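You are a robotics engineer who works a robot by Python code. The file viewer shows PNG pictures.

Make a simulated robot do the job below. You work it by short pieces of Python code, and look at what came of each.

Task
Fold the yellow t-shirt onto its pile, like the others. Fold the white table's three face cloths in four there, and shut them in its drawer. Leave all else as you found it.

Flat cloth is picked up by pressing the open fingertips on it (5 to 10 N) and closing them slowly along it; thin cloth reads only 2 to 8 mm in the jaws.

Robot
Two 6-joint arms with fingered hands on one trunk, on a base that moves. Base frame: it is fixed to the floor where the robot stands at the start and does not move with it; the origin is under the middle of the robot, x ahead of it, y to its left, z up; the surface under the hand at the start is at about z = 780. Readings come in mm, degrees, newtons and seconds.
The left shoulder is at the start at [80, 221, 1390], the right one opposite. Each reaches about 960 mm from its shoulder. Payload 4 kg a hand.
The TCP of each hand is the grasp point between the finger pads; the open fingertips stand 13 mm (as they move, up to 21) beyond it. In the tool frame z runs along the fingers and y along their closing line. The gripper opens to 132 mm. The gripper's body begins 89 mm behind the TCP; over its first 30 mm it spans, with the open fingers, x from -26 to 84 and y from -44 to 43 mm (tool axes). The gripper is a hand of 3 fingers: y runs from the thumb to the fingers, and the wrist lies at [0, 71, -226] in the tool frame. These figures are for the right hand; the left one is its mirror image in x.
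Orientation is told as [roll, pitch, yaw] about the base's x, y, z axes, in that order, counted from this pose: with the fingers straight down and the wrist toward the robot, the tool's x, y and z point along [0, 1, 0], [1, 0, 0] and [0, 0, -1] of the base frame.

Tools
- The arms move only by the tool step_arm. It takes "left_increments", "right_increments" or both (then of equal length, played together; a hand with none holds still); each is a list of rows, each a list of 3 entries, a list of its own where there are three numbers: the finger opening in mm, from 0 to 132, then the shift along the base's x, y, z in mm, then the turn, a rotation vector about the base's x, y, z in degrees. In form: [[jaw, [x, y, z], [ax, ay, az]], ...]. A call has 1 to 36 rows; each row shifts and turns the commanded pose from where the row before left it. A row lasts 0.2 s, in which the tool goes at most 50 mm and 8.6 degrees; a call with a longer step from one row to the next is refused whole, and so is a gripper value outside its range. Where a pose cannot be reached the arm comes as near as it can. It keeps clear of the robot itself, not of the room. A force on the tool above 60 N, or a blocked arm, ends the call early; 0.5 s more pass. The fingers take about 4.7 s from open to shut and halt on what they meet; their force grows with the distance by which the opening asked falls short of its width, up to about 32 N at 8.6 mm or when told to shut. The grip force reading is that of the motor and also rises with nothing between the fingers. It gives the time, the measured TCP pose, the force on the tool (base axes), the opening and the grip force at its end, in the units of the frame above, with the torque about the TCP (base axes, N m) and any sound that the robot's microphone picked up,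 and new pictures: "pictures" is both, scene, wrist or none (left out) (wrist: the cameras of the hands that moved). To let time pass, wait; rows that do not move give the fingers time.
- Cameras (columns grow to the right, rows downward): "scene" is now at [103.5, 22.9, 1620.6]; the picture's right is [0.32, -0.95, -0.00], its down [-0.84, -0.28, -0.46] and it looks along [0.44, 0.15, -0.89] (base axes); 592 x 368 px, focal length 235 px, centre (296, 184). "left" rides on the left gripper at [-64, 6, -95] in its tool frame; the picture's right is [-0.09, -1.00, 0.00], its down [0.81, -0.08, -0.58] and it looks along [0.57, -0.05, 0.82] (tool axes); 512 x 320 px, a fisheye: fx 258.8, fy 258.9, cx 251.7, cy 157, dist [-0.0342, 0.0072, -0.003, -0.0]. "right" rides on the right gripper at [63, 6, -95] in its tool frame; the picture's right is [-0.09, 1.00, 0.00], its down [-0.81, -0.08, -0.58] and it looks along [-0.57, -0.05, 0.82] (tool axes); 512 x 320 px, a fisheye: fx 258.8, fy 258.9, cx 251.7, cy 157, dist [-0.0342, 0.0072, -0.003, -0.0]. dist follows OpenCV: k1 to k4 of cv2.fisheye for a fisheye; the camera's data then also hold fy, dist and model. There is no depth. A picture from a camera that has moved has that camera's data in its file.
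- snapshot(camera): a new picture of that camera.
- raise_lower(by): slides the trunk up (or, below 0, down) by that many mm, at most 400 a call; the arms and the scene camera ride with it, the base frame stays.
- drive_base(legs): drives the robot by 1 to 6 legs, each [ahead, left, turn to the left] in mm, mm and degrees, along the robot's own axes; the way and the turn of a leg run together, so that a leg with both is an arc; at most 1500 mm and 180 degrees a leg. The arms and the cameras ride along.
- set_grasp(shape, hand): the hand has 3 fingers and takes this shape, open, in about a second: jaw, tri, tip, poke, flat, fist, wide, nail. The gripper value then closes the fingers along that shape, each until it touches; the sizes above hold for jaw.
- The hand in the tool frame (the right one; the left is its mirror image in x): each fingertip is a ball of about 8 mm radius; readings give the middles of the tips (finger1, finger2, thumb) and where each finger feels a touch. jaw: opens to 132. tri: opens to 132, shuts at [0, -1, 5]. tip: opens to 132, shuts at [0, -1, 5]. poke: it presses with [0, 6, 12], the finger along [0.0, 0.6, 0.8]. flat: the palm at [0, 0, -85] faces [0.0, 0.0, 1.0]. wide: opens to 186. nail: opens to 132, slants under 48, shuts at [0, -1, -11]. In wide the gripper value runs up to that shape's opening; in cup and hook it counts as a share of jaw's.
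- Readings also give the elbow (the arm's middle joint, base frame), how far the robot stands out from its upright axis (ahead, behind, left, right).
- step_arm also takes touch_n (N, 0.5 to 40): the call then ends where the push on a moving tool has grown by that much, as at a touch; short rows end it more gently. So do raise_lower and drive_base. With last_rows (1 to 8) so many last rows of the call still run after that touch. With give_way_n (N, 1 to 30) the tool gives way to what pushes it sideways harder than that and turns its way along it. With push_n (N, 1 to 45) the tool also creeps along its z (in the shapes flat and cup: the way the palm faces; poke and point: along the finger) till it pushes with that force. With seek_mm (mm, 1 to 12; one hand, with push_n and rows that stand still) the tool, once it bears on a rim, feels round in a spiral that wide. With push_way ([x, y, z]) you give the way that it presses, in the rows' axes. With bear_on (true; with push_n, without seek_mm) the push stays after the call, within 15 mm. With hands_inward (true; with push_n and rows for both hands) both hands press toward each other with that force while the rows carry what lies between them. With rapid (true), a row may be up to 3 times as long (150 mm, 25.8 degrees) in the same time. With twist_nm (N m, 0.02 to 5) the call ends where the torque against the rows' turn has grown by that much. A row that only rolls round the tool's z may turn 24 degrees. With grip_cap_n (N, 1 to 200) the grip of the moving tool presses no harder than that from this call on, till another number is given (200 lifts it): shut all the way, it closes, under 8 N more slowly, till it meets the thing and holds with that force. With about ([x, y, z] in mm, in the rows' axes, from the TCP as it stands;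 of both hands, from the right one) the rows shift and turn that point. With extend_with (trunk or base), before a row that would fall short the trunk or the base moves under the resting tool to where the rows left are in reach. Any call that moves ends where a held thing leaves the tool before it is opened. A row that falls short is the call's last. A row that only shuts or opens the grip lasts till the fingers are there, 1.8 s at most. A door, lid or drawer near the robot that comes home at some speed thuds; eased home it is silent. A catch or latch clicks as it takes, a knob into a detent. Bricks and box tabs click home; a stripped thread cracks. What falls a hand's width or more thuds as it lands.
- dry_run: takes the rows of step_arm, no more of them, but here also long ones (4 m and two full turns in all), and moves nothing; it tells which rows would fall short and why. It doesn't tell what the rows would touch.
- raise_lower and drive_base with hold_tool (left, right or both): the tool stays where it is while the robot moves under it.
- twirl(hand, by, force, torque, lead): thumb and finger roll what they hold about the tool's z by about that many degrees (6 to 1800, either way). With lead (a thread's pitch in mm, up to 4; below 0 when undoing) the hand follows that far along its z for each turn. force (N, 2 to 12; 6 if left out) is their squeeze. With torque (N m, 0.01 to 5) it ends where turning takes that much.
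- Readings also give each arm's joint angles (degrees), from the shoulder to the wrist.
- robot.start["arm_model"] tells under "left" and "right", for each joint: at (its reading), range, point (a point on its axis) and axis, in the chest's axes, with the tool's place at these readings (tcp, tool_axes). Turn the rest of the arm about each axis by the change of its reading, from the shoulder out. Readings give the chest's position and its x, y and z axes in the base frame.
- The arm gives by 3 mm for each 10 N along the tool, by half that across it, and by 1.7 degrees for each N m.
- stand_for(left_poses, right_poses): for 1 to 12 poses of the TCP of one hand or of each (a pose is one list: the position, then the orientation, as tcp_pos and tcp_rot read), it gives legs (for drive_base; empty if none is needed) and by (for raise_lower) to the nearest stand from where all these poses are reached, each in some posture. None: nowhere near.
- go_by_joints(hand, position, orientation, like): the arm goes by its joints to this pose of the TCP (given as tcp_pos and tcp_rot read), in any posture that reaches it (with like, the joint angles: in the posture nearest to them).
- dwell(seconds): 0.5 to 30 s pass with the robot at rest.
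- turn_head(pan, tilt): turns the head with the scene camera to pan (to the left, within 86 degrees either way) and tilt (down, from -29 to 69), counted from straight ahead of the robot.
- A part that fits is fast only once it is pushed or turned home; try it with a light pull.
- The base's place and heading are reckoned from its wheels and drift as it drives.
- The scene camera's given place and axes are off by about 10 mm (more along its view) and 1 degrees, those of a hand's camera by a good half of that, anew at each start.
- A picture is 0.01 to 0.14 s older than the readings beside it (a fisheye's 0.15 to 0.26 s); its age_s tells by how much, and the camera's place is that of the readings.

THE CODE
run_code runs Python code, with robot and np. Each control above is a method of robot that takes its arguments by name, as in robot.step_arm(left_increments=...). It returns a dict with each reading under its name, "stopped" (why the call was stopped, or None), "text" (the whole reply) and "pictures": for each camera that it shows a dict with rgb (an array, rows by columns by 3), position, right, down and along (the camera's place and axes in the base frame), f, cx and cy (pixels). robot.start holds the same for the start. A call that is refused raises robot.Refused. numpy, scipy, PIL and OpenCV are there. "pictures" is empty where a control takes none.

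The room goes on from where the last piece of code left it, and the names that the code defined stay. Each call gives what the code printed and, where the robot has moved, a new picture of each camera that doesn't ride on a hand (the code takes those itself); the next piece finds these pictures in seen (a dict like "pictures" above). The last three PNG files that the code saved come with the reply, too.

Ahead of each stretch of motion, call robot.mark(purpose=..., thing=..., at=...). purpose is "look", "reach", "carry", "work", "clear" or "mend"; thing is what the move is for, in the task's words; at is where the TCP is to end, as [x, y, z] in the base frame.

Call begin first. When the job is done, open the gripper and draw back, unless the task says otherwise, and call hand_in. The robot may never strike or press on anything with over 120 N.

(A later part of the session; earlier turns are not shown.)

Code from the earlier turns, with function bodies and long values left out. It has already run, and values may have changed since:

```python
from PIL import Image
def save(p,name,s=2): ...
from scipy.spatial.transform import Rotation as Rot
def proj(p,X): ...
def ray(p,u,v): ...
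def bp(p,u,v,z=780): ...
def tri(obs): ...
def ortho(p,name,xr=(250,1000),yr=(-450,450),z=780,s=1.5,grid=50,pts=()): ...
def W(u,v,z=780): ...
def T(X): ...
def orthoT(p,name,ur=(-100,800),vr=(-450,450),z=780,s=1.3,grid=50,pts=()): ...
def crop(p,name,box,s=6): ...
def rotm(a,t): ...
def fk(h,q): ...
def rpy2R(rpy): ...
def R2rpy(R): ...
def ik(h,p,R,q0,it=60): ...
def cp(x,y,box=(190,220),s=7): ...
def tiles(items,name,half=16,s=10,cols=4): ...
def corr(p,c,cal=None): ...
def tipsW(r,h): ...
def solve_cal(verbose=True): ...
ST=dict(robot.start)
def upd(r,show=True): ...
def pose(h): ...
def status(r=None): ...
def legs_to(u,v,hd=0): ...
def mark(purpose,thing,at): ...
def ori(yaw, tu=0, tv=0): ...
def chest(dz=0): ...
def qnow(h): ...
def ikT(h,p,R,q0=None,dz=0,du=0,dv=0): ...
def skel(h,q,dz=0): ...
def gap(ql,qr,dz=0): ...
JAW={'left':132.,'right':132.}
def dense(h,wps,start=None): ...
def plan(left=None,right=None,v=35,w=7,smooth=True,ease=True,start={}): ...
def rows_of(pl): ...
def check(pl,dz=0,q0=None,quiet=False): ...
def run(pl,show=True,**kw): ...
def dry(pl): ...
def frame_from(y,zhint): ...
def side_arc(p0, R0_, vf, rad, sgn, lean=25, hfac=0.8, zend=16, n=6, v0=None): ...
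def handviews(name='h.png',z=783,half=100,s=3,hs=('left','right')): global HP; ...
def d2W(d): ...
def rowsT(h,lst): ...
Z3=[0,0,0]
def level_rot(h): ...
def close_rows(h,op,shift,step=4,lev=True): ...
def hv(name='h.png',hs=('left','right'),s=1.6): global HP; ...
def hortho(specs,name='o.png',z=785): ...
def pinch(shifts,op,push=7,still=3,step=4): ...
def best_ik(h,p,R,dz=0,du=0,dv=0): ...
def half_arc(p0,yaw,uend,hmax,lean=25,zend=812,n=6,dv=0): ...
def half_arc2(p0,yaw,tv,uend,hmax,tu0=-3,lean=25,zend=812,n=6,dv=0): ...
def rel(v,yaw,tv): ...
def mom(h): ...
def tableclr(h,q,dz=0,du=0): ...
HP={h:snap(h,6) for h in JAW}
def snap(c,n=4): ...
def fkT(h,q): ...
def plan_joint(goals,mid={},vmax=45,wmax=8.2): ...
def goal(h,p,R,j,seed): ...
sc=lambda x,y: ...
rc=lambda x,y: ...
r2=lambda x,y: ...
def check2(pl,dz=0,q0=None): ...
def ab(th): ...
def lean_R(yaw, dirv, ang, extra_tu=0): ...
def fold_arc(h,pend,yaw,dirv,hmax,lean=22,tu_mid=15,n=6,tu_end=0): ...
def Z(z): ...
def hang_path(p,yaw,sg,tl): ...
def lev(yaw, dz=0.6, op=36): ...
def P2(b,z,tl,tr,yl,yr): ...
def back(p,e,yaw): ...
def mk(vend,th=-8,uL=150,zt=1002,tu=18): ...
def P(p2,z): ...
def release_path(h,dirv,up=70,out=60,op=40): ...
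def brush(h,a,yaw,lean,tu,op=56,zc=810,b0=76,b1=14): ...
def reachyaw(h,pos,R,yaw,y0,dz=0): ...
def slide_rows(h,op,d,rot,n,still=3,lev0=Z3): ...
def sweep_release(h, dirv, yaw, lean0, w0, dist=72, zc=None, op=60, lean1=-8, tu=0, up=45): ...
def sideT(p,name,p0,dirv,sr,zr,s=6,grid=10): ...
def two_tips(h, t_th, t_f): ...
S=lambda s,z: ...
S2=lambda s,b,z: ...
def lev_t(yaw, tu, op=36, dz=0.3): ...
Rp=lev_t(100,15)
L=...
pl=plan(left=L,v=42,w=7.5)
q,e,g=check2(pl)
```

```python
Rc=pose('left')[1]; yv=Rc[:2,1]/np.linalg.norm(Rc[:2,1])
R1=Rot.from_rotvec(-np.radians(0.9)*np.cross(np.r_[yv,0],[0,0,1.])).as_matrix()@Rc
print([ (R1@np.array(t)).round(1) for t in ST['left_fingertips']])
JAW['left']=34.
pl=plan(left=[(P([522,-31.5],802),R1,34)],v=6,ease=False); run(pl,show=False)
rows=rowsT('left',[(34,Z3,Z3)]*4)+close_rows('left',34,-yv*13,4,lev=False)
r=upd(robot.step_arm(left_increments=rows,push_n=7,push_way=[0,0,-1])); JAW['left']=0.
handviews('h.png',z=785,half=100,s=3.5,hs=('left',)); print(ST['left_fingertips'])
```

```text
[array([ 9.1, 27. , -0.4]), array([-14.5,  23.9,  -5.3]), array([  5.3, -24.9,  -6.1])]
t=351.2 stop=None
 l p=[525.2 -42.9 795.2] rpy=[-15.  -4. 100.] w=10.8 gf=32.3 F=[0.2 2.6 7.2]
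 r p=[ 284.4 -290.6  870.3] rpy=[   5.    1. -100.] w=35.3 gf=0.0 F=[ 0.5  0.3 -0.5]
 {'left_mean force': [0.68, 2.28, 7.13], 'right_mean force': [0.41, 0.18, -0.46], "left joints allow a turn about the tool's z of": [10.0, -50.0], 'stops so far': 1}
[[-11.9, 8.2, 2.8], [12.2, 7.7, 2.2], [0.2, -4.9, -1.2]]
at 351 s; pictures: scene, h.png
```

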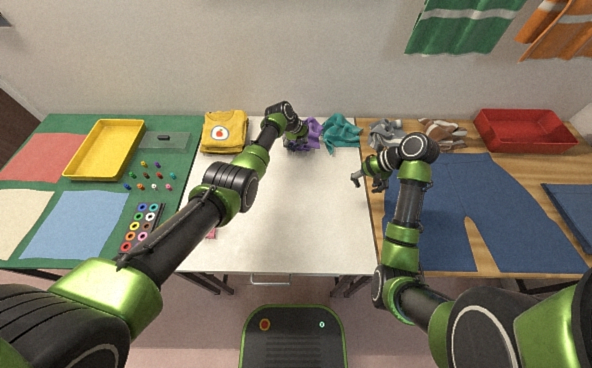

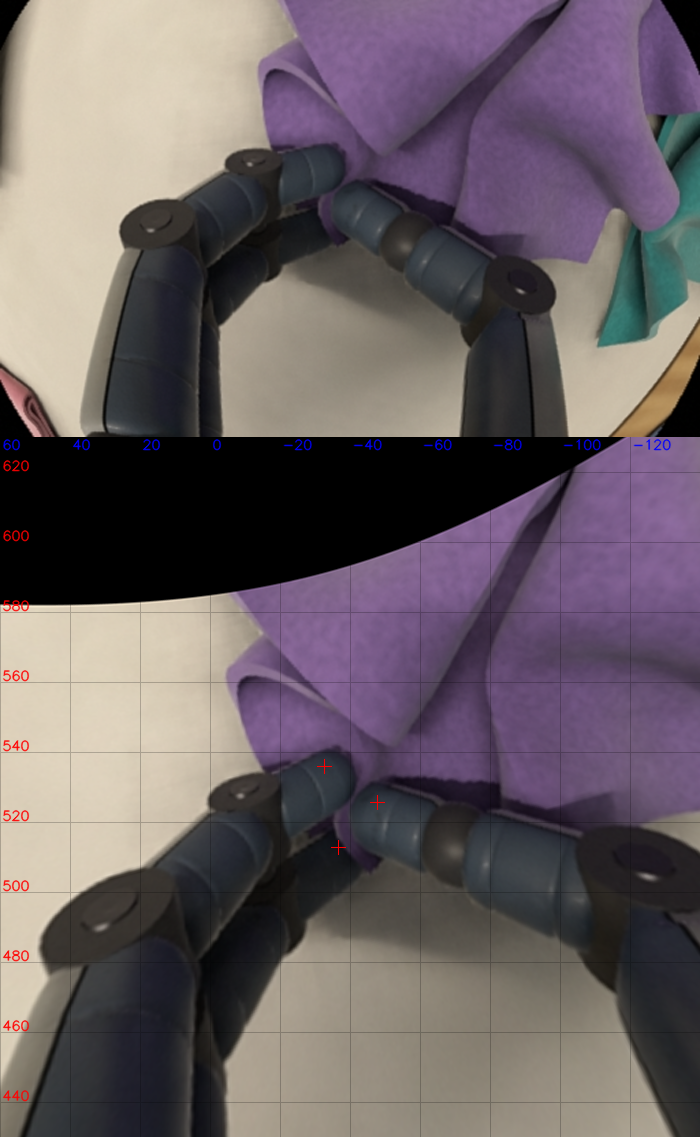

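```python
L=[(P([510,-41],835),ori(100,16),None),(P([440,-35],890),ori(100,16),None),(P([340,-15],900),ori(98,13),None),(P([280,20],890),ori(95,10),None)]
pl=plan(left=L,v=30); q,e,g=check2(pl)
if e<3 and g>10:
    mark('work','purple face cloth',L[-1][0]); run(pl)
    p=snap('scene'); orthoT(p,'o.png',ur=(140,740),vr=(-340,200),z=785,s=1.7,grid=50); hv()
```

```text
rows 13 {'left': {'err': np.float64(0.3), 'margin': 14, 'dq': 12, 'q': [-12.0, 13.0, 113.0, 37.0, -101.0, 118.0]}} gap 195 umax 582
  table clearance 93
t=355.0 stop=None
 l p=[278.9  19.  886. ] rpy=[-10.   1.  95.] w=10.1 gf=32.2 F=[1.1 0.4 0. ]
 r p=[ 284.8 -290.4  870.1] rpy=[   5.    1. -100.] w=35.3 gf=0.0 F=[-0.   0.4 -0.9]
 {"left joints allow a turn about the tool's z of": [20.0, -60.0], 'stops so far': 1}
at 355 s; pictures: scene, o.png, h.png
```

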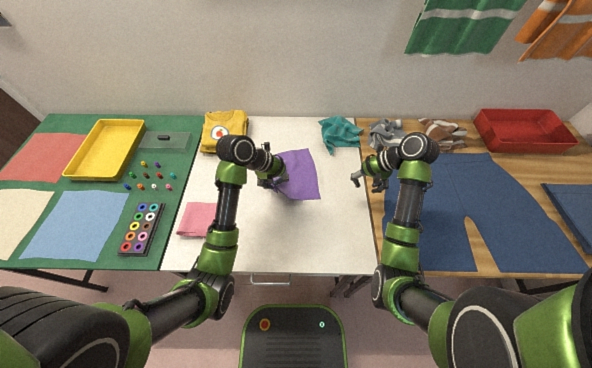

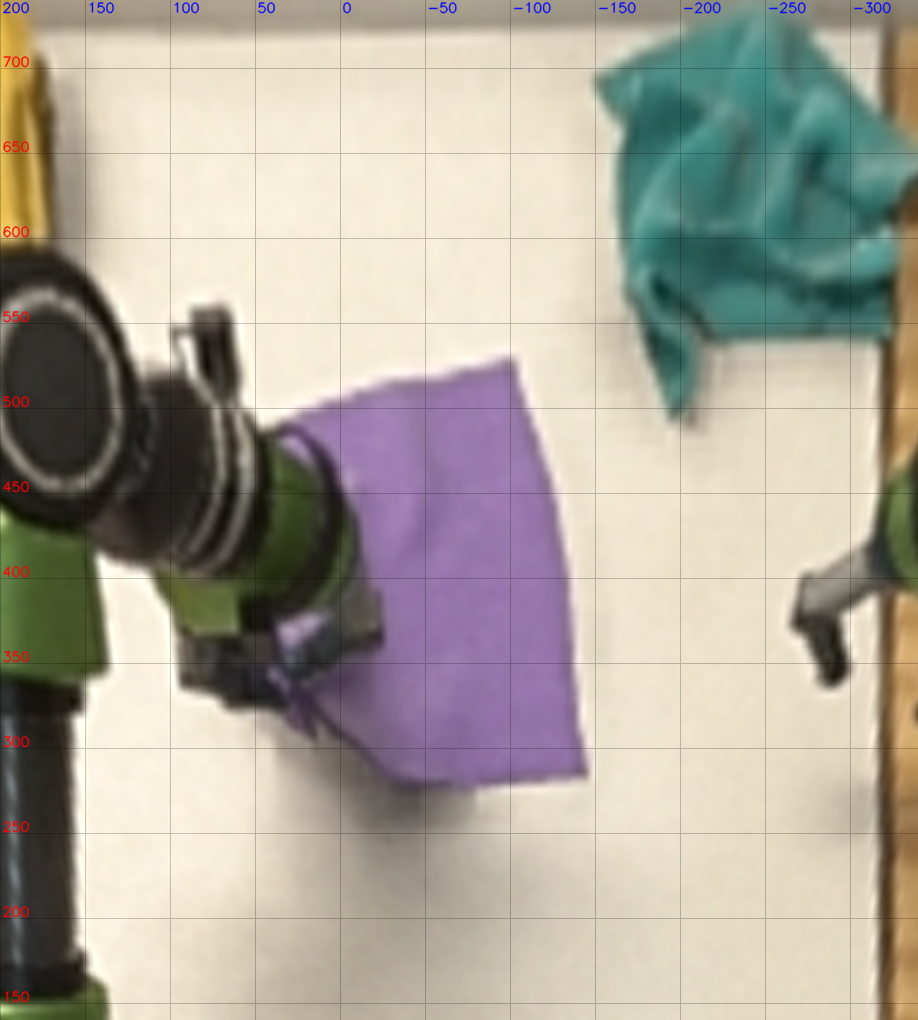

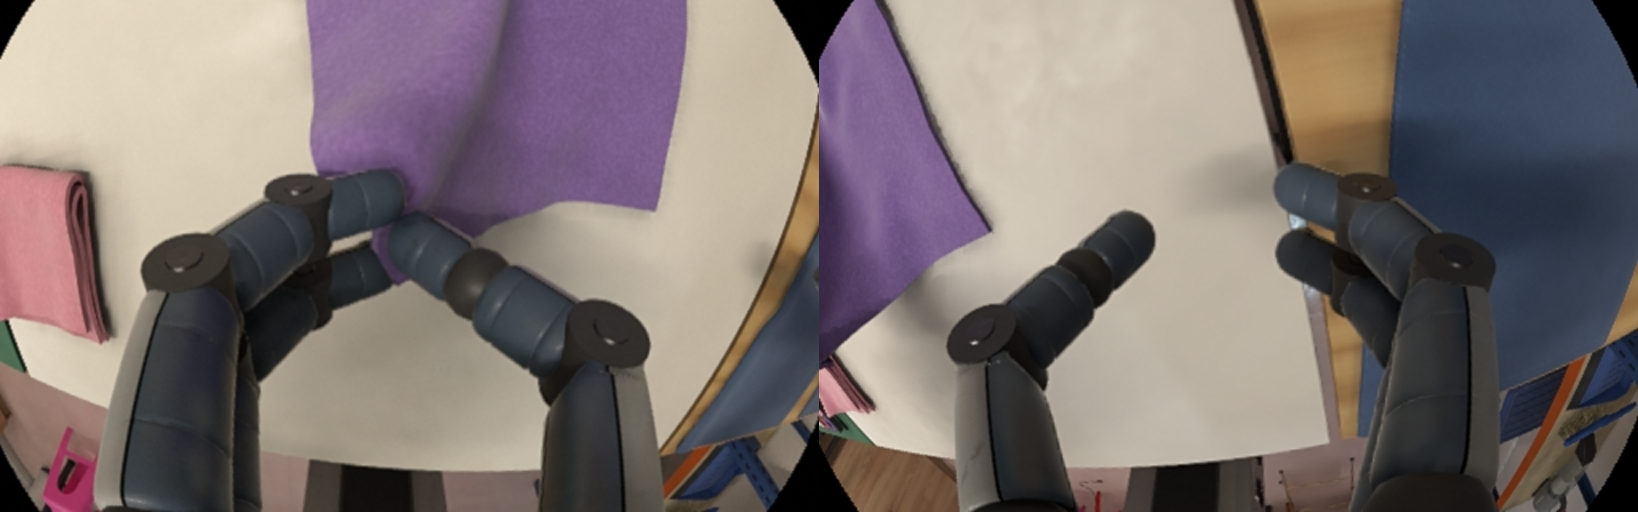

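```python
L=[(P([225,35],880),ori(94,11),None),(P([188,85],850),ori(91,11),None),(P([174,135],815),ori(89,11),None),(P([172,148],803),ori(88,11),None)]
R=[(P([310,-220],880),ori(-98,4),34),(P([350,-90],895),ori(-96,2),34),(P([362,40],885),ori(-94,0),34),(P([362,85],870),ori(-94,0),34)]
JAW['right']=36.
pl=plan(left=L,right=R,v=36); q,e,g=check2(pl)
if e<3 and g>10:
    mark('work','purple face cloth',L[-1][0]); run(pl)
    p=snap('scene'); orthoT(p,'o2.png',ur=(80,480),vr=(-140,260),z=785,s=2.2,grid=20); hv()
    a=orthoT(HP['right'],None,ur=(100,460),vr=(-100,240),z=785,s=2.1,grid=20)
    b=orthoT(HP['left'],None,ur=(100,460),vr=(-100,240),z=785,s=2.1,grid=20)
    Image.fromarray(np.hstack([b,a])).save('o.png')
```

```text
rows 13 {'left': {'err': np.float64(0.2), 'margin': 8, 'dq': 4, 'q': [8.0, -8.0, 122.0, 43.0, -107.0, 91.0]}, 'right': {'err': np.float64(0.3), 'margin': 4, 'dq': 5, 'q': [-28.0, 38.0, 70.0, 33.0, -85.0, 126.0]}} gap 105 umax 448
  table clearance 92
t=358.6 stop=None
 l p=[171.5 148.8 803. ] rpy=[-11.  -0.  88.] w=10.1 gf=32.0 F=[0.6 0.2 0.6]
 r p=[362.   85.5 869.8] rpy=[  0.   0. -94.] w=33.2 gf=0.0 F=[ 0.2  0.2 -0.7]
 {"left joints allow a turn about the tool's z of": [10.0, -80.0], "right joints allow a turn about the tool's z of": [40.0, -70.0], 'stops so far': 1}
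at 359 s; pictures: scene, o2.png, h.png, o.png
```

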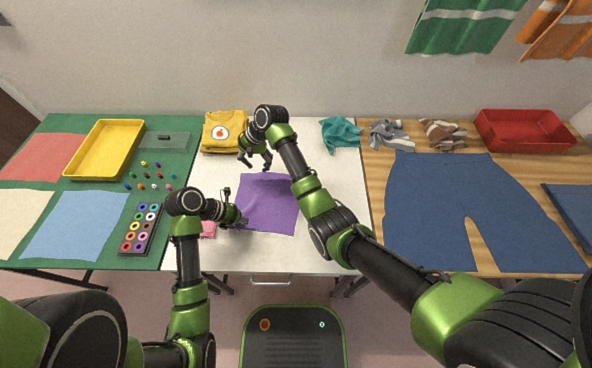

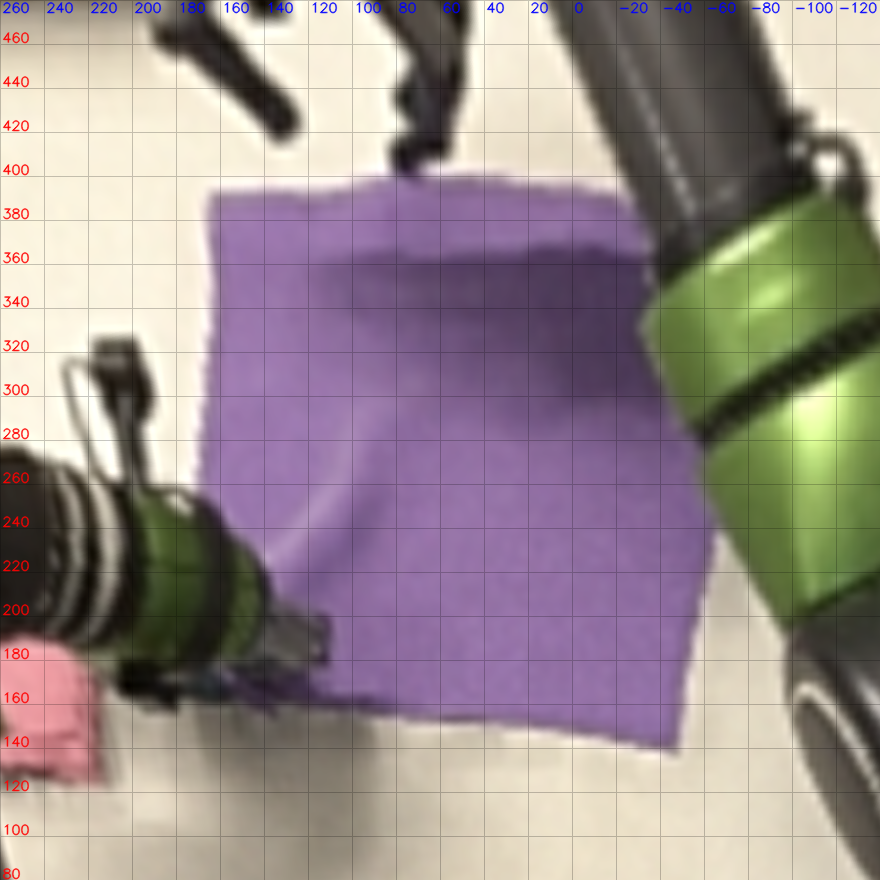

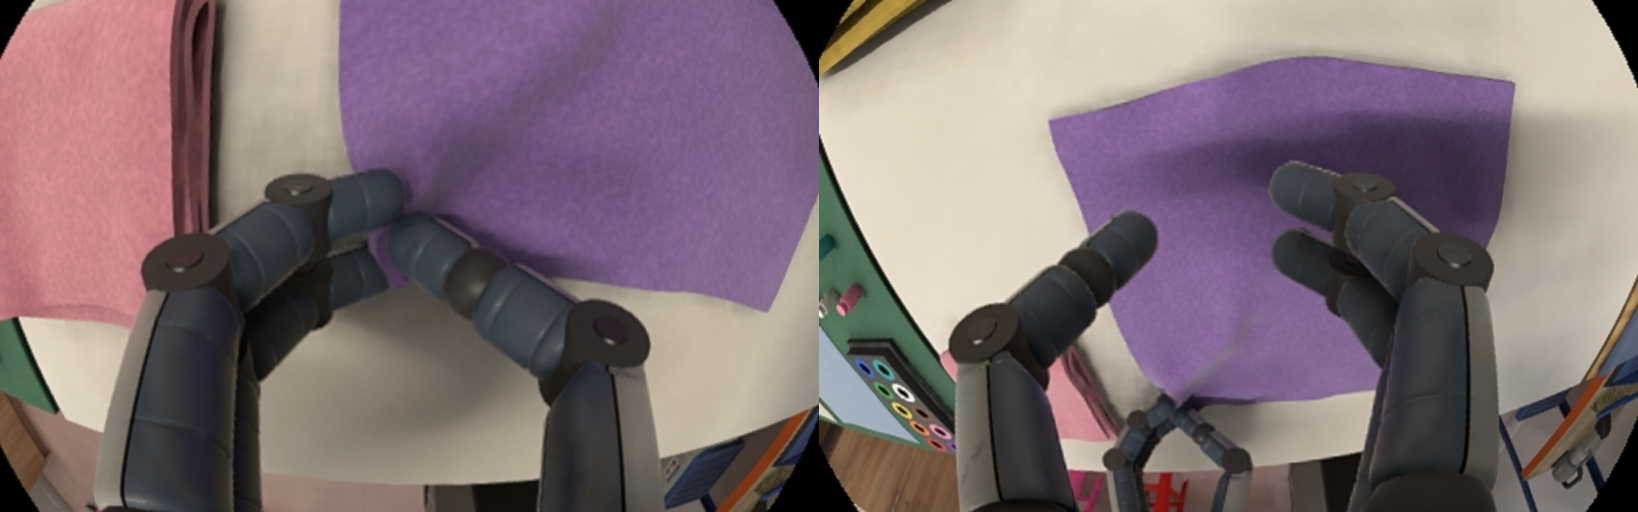

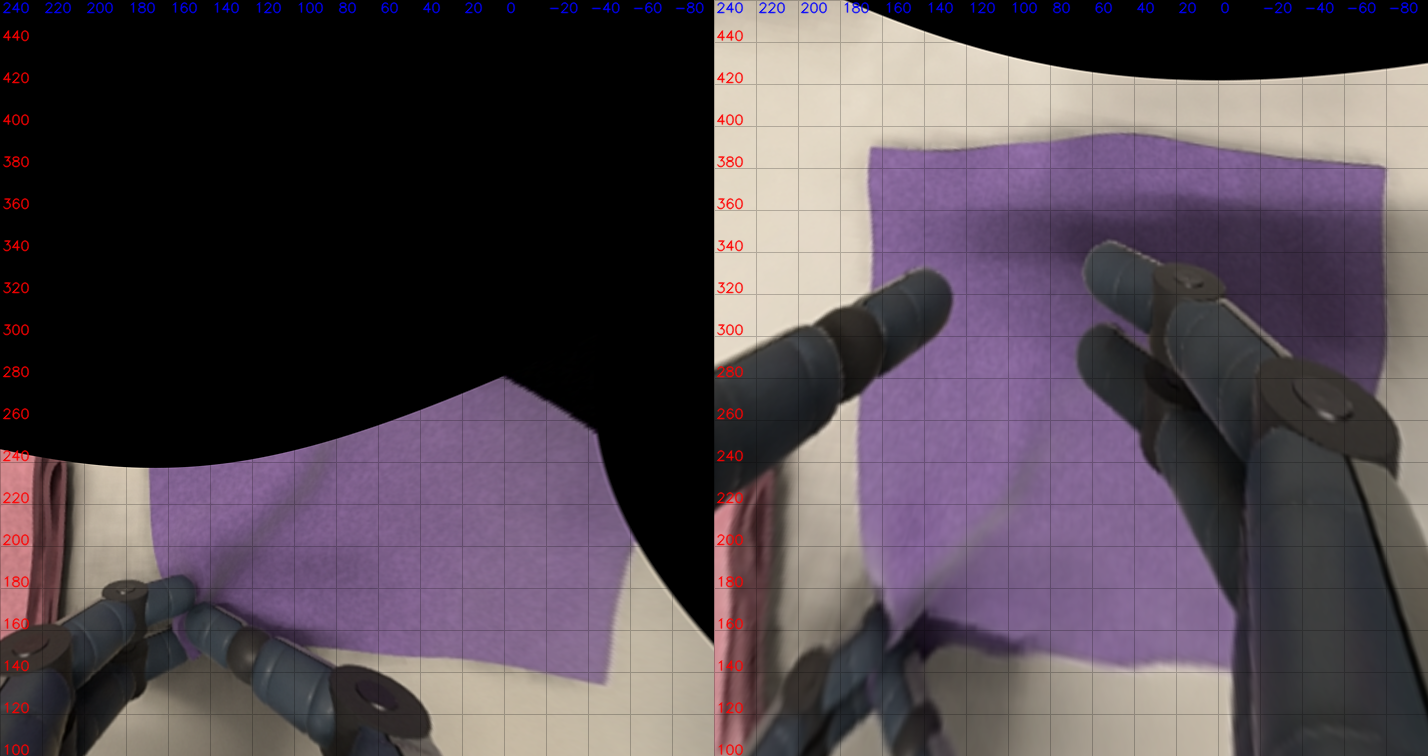

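```python
th=-5;A_,B_=ab(th)
Rr=lev(-94,op=32); tg=np.array([366,137.])
pl=plan(right=[(P(tg+[0,-10],828),Rr,32),(P(tg,801),Rr,32)],v=24); q,e,g=check2(pl)
if e<3 and g>10:
    mark('reach','purple face cloth',P(tg,797)); run(pl,show=False); print([T(x).round(1) for x in tipsW(ST,'right')])
    r=pinch({'right':-B_*12},32,push=7,still=4)
    p=snap('scene'); hv()
    a=orthoT(HP['right'],None,ur=(100,460),vr=(-100,240),z=785,s=2.1,grid=20)
    b=orthoT(HP['left'],None,ur=(100,460),vr=(-100,240),z=785,s=2.1,grid=20)
    Image.fromarray(np.hstack([b,a])).save('o.png')
```

```text
rows 6 {'right': {'err': np.float64(0.2), 'margin': 31, 'dq': 6, 'q': [-32.0, 45.0, 47.0, 31.0, -70.0, 122.0]}} gap 90 umax 453
  table clearance 93
[array([376.8, 111.7, 797.2]), array([352. , 112.5, 794.7]), array([367.4, 162.5, 795.2])]
t=363.5 stop=None
 l p=[171.5 148.2 803. ] rpy=[-11.  -0.  88.] w=10.1 gf=31.8 F=[0.7 0.4 0.8]
 r p=[365.9 126.1 793.1] rpy=[  0.  -2. -94.] w=14.3 gf=31.6 F=[-0.5  2.1  6.7]
 {'left_mean force': [0.93, 0.17, 0.84], 'right_mean force': [0.81, 2.38, 7.33], "right joints allow a turn about the tool's z of": [40.0, -30.0], 'stops so far': 1}
right [[12.1, 8.3, 2.6], [-11.6, 9.0, 1.9], [0.1, -7.7, -0.1]]
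at 364 s; pictures: scene, h.png, o.png
```

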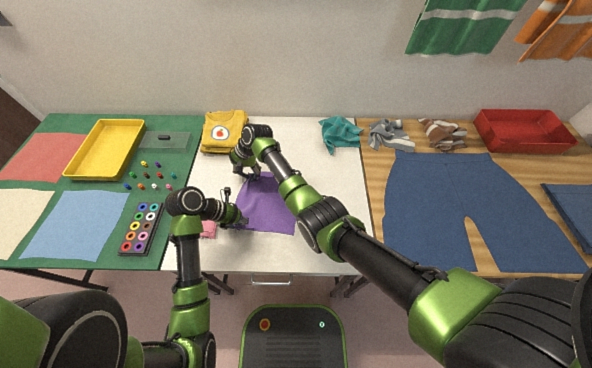

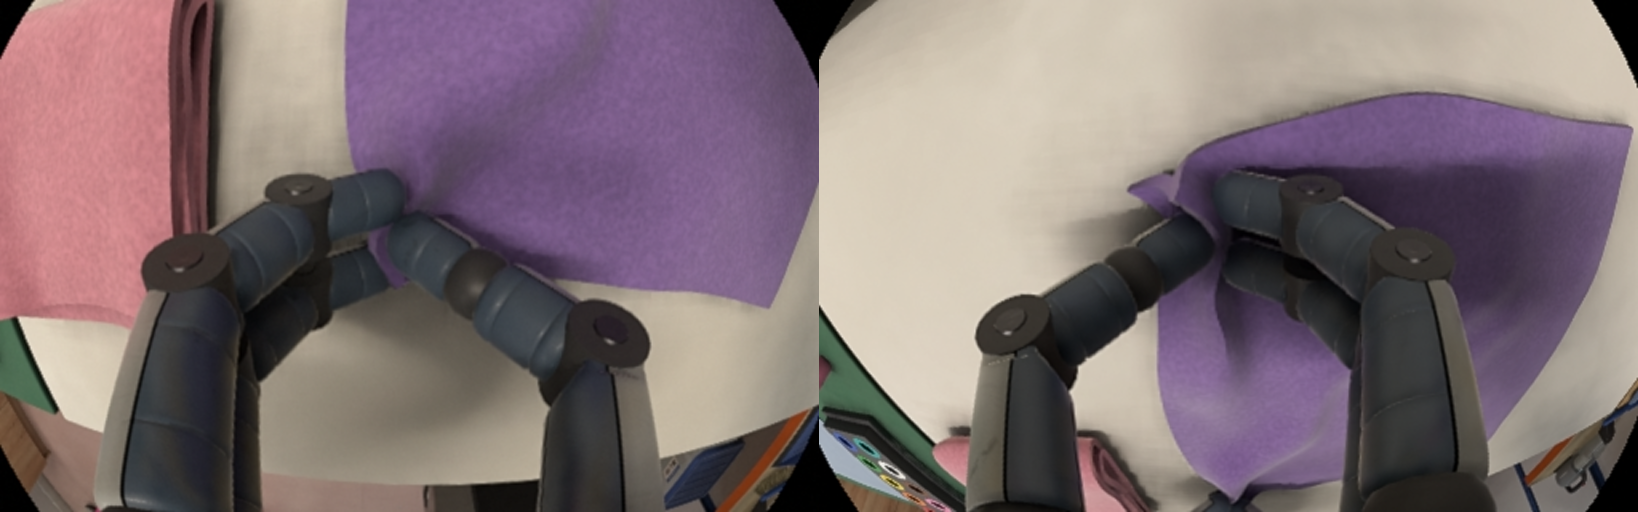

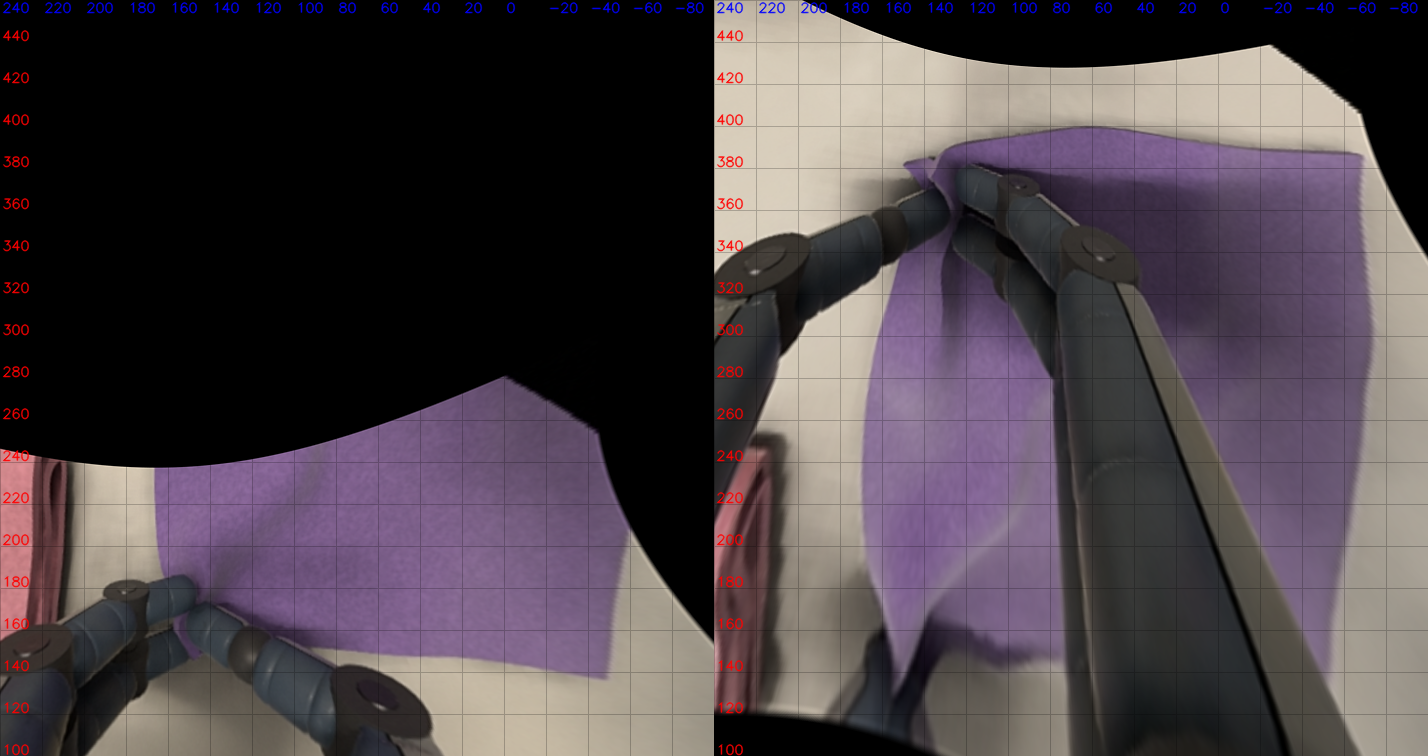

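```python
th=-4.6;A_,B_=ab(th); C0=np.array([137,-49.])
eL=C0+A_*17+B_*58; eR=C0+A_*218+B_*62
L=fold_arc('left',P(eL,811),84,-B_,62,lean=18,tu_mid=6,tu_end=11)
R=fold_arc('right',P(eR,811),-90+th,-B_,62,lean=18,tu_mid=0)
pl=plan(left=L,right=R,v=22,w=5); q,e,g=check2(pl)
def views(ur=(100,440),vr=(-100,200),z=787,s=2.3):
    global p
    p=snap('scene'); orthoT(p,'o2.png',ur=ur,vr=vr,z=z,s=s,grid=20); hv()
    Image.fromarray(np.hstack([orthoT(HP[h],None,ur=ur,vr=vr,z=z,s=s,grid=20) for h in ('left','right')])).save('o.png')
if e<3 and g>10:
    mark('work','purple face cloth',P(eL,811)); run(pl); views()
```

```text
rows 12 {'left': {'err': np.float64(0.1), 'margin': 8, 'dq': 6, 'q': [-31.0, -3.0, 121.0, 15.0, -99.0, 117.0]}, 'right': {'err': np.float64(0.3), 'margin': 31, 'dq': 6, 'q': [-13.0, 25.0, 77.0, 55.0, -81.0, 110.0]}} gap 65 umax 452
  table clearance 92
t=367.2 stop=None
 l p=[158.6   7.6 811.3] rpy=[-11. -19.  88.] w=10.1 gf=32.3 F=[ 0.7 -0.1  1.6]
 r p=[358.1  -7.3 807.8] rpy=[ -0.  18. -95.] w=13.6 gf=31.9 F=[-0.5  0.6  1.7]
 {"left joints allow a turn about the tool's z of": [20.0, -50.0], "right joints allow a turn about the tool's z of": [50.0, -60.0], 'stops so far': 1}
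at 367 s; pictures: scene, o2.png, h.png, o.png
```

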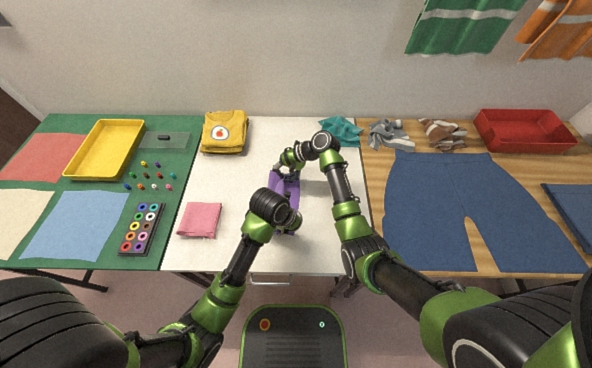

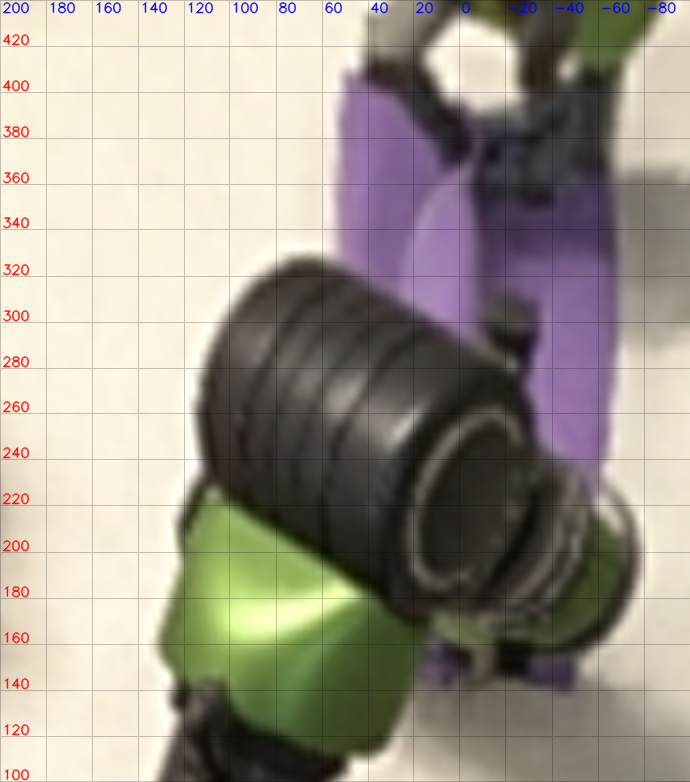

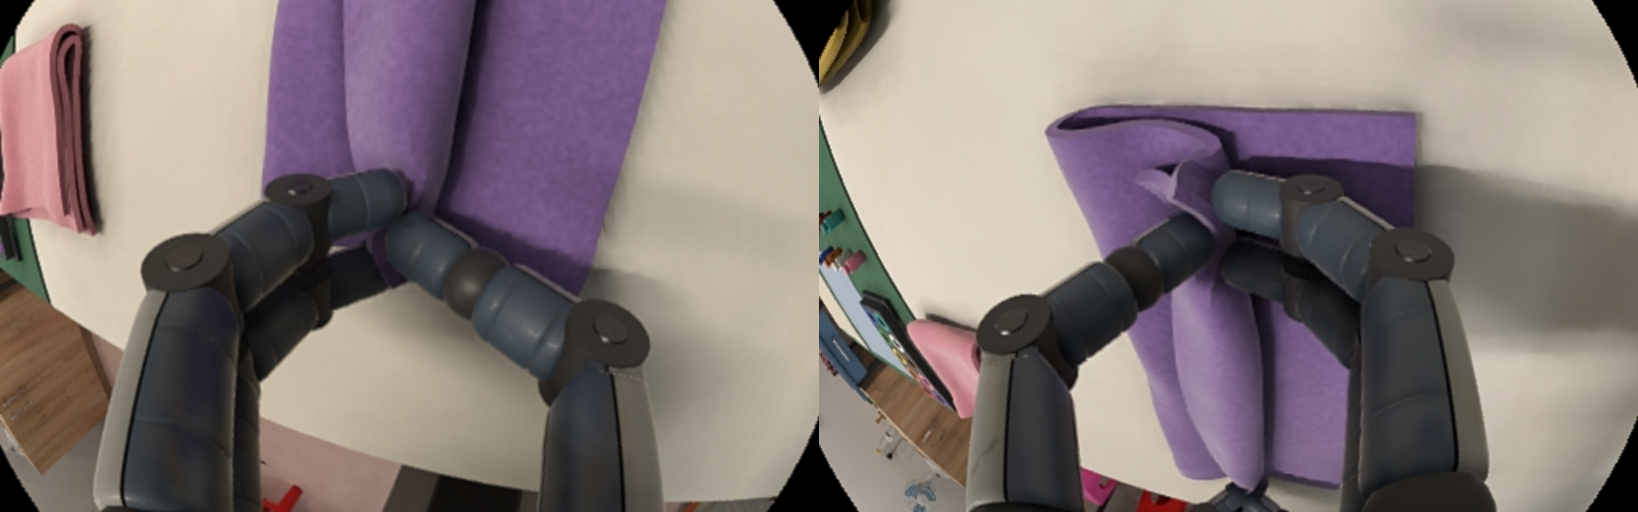

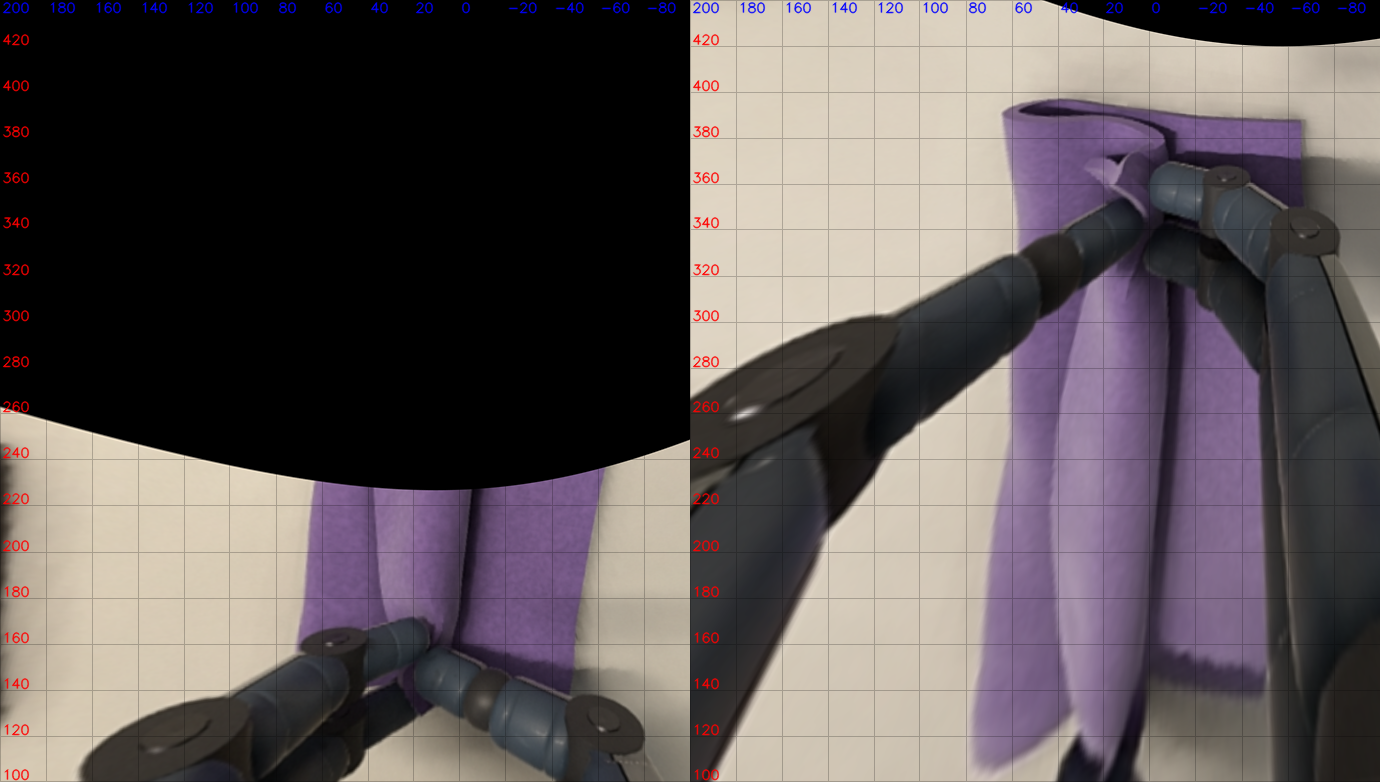

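```python
def tip_pose(h,t,R,j,dirv):
    sgn=1 if R[:2,1]@np.array(dirv)<0 else -1
    return (np.array(t,float)-R@np.array([0,sgn*(j/2+8),5]),R,j)
def open_behind(h,dirv,yaw,lean0,tu,w0,back=30,zc=812,op=56,lean1=-6):
    p0,R_0=pose(h); w=[]
    for f,j,s,z in ((.25,w0+12,13,zc+1),(.65,w0+32,back-8,zc+6),(1,op,back,zc+2)):
        R=lean_R(yaw,-np.array(dirv),lean0+(lean1-lean0)*f,tu); w.append(tip_pose(h,P(p0[:2]-np.array(dirv)*s,z),R,j,dirv))
    return w
PE={h:pose(h)[0].copy() for h in JAW}
JAW['left']=JAW['right']=10.
pl=plan(left=open_behind('left',-B_,86,18,11,10),right=open_behind('right',-B_,-90+th,18,0,10),v=18,w=5,ease=False); q,e,g=check2(pl)
if e<3 and g>10:
    mark('clear','purple face cloth',pl['left'][0][-1]); run(pl); views()
```

```text
rows 8 {'left': {'err': np.float64(0.0), 'margin': 17, 'dq': 4, 'q': [-15.0, -8.0, 124.0, 43.0, -95.0, 107.0]}, 'right': {'err': np.float64(0.0), 'margin': 25, 'dq': 3, 'q': [-21.0, 31.0, 75.0, 30.0, -90.0, 121.0]}} gap 68 umax 445
  table clearance 97
t=369.2 stop=None
 l p=[157.3   3.1 821.9] rpy=[-11.   5.  85.] w=54.9 gf=0.0 F=[0.9 0.8 0. ]
 r p=[358.1 -12.2 821.7] rpy=[  0.  -6. -95.] w=55.6 gf=0.0 F=[ 0.4  0.3 -1.3]
 {"left joints allow a turn about the tool's z of": [30.0, -60.0], "right joints allow a turn about the tool's z of": [50.0, -50.0], 'stops so far': 1}
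at 369 s; pictures: scene, o2.png, h.png, o.png
```

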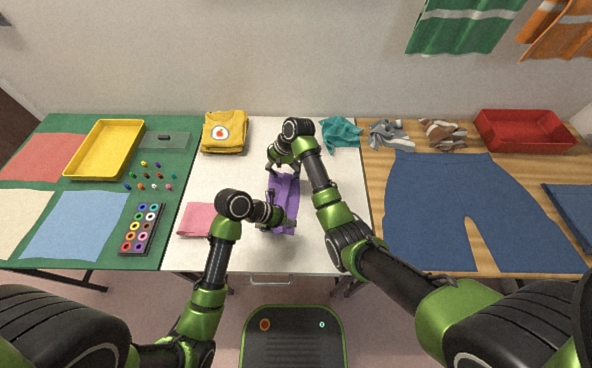

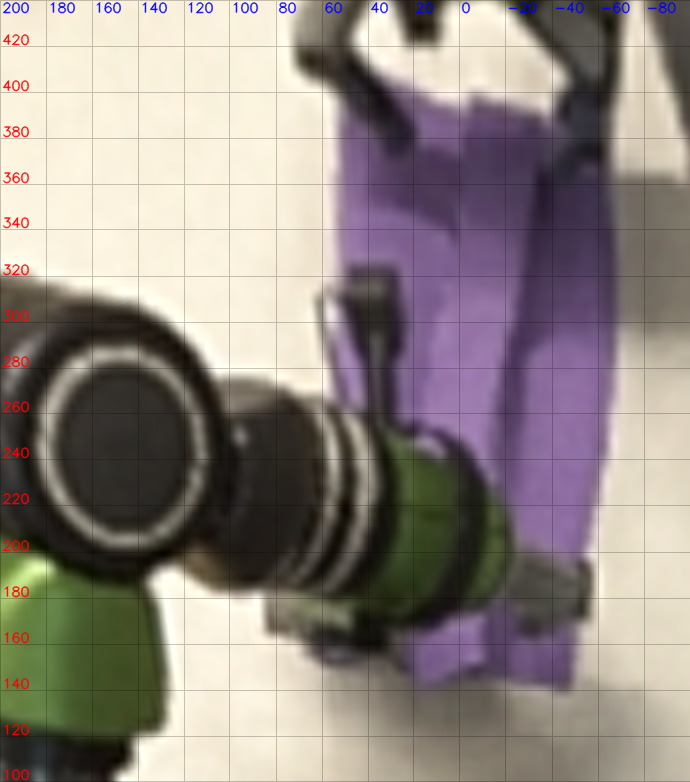

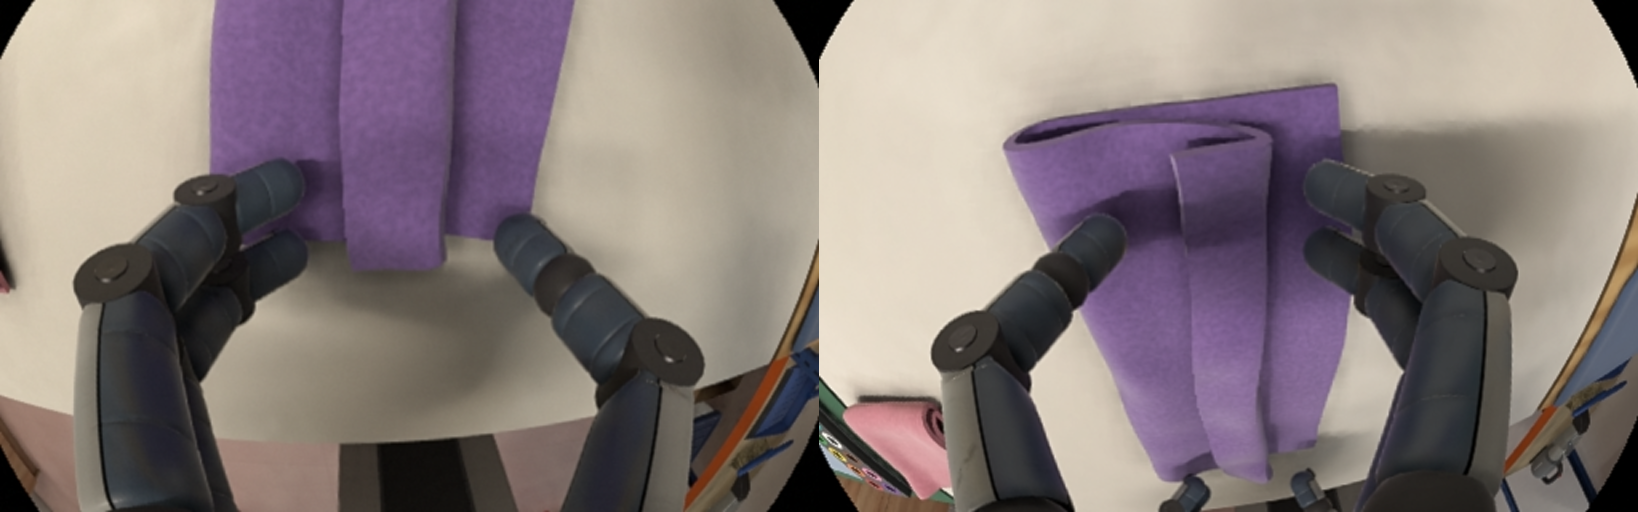

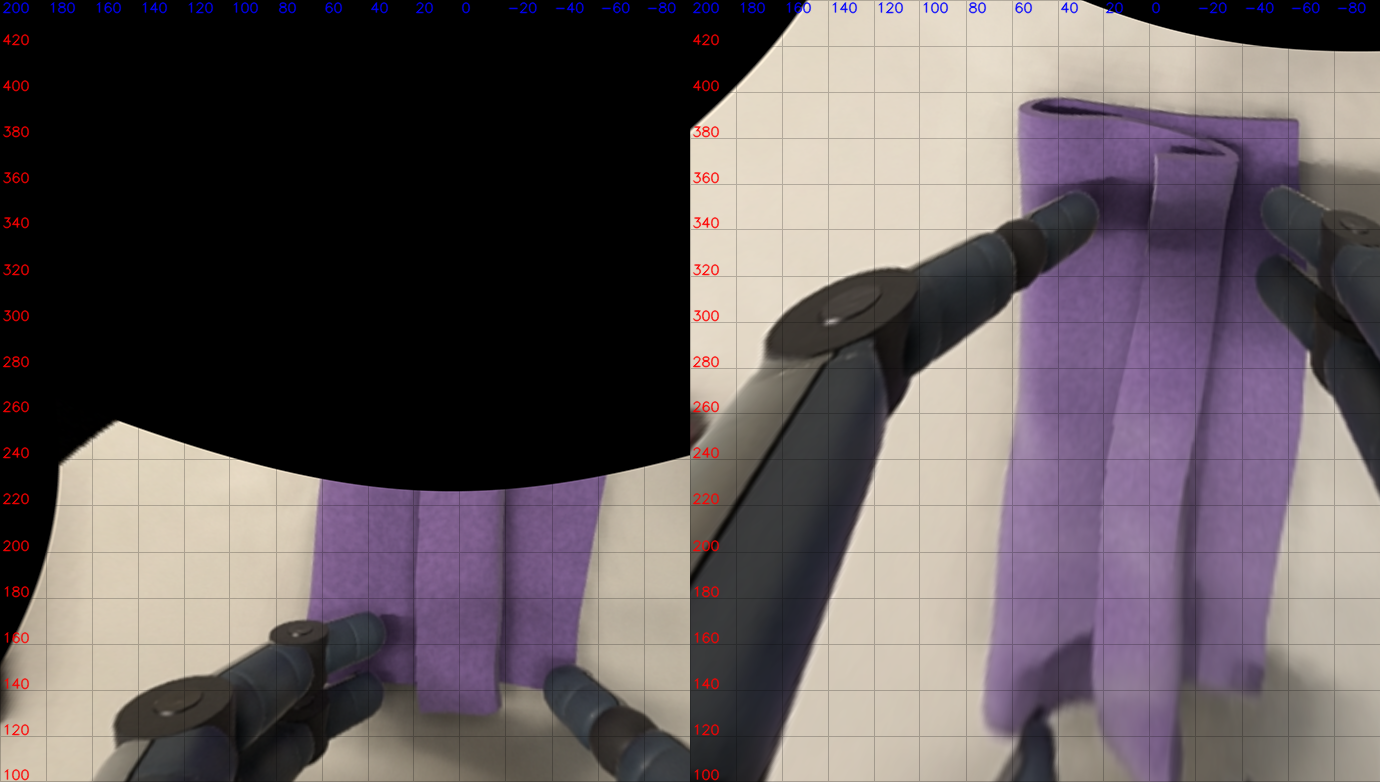

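```python
def brush_on(h,dirv,zc=807,dist=62,op=56):
    p0,R_0=pose(h); sgn=1 if R_0[:2,1]@np.array(dirv)<0 else -1; t0=p0+R_0@np.array([0,sgn*(op/2+8),5]); d=np.array(dirv)
    return [tip_pose(h,P(t0[:2]+d*s,z),R_0,op,dirv) for s,z in ((8,zc+1),(22,zc),(dist-10,zc),(dist+14,zc+9),(dist+30,zc+50))]
JAW['left']=JAW['right']=56.
pl=plan(left=brush_on('left',-B_,dist=62),right=brush_on('right',-B_,dist=70),v=17,w=5); q,e,g=check2(pl)
if e<3 and g>10:
    mark('work','purple face cloth',pl['left'][0][-1]); run(pl); views(z=790)
```

```text
rows 10 {'left': {'err': np.float64(0.3), 'margin': 21, 'dq': 3, 'q': [-31.0, -1.0, 125.0, 35.0, -92.0, 123.0]}, 'right': {'err': np.float64(0.3), 'margin': 12, 'dq': 2, 'q': [-11.0, 27.0, 89.0, 33.0, -103.0, 119.0]}} gap 26 umax 445
  table clearance 103
t=372.2 stop=None
 l p=[149.6 -89.6 864.2] rpy=[-11.   5.  85.] w=54.9 gf=0.0 F=[ 0.7  0.9 -0.4]
 r p=[ 350.5 -112.8  866. ] rpy=[  0.  -6. -95.] w=55.6 gf=0.0 F=[-0.2  0.2 -1. ]
 {"left joints allow a turn about the tool's z of": [30.0, -40.0], "right joints allow a turn about the tool's z of": [60.0, -20.0], 'stops so far': 1}
at 372 s; pictures: scene, o2.png, h.png, o.png
```

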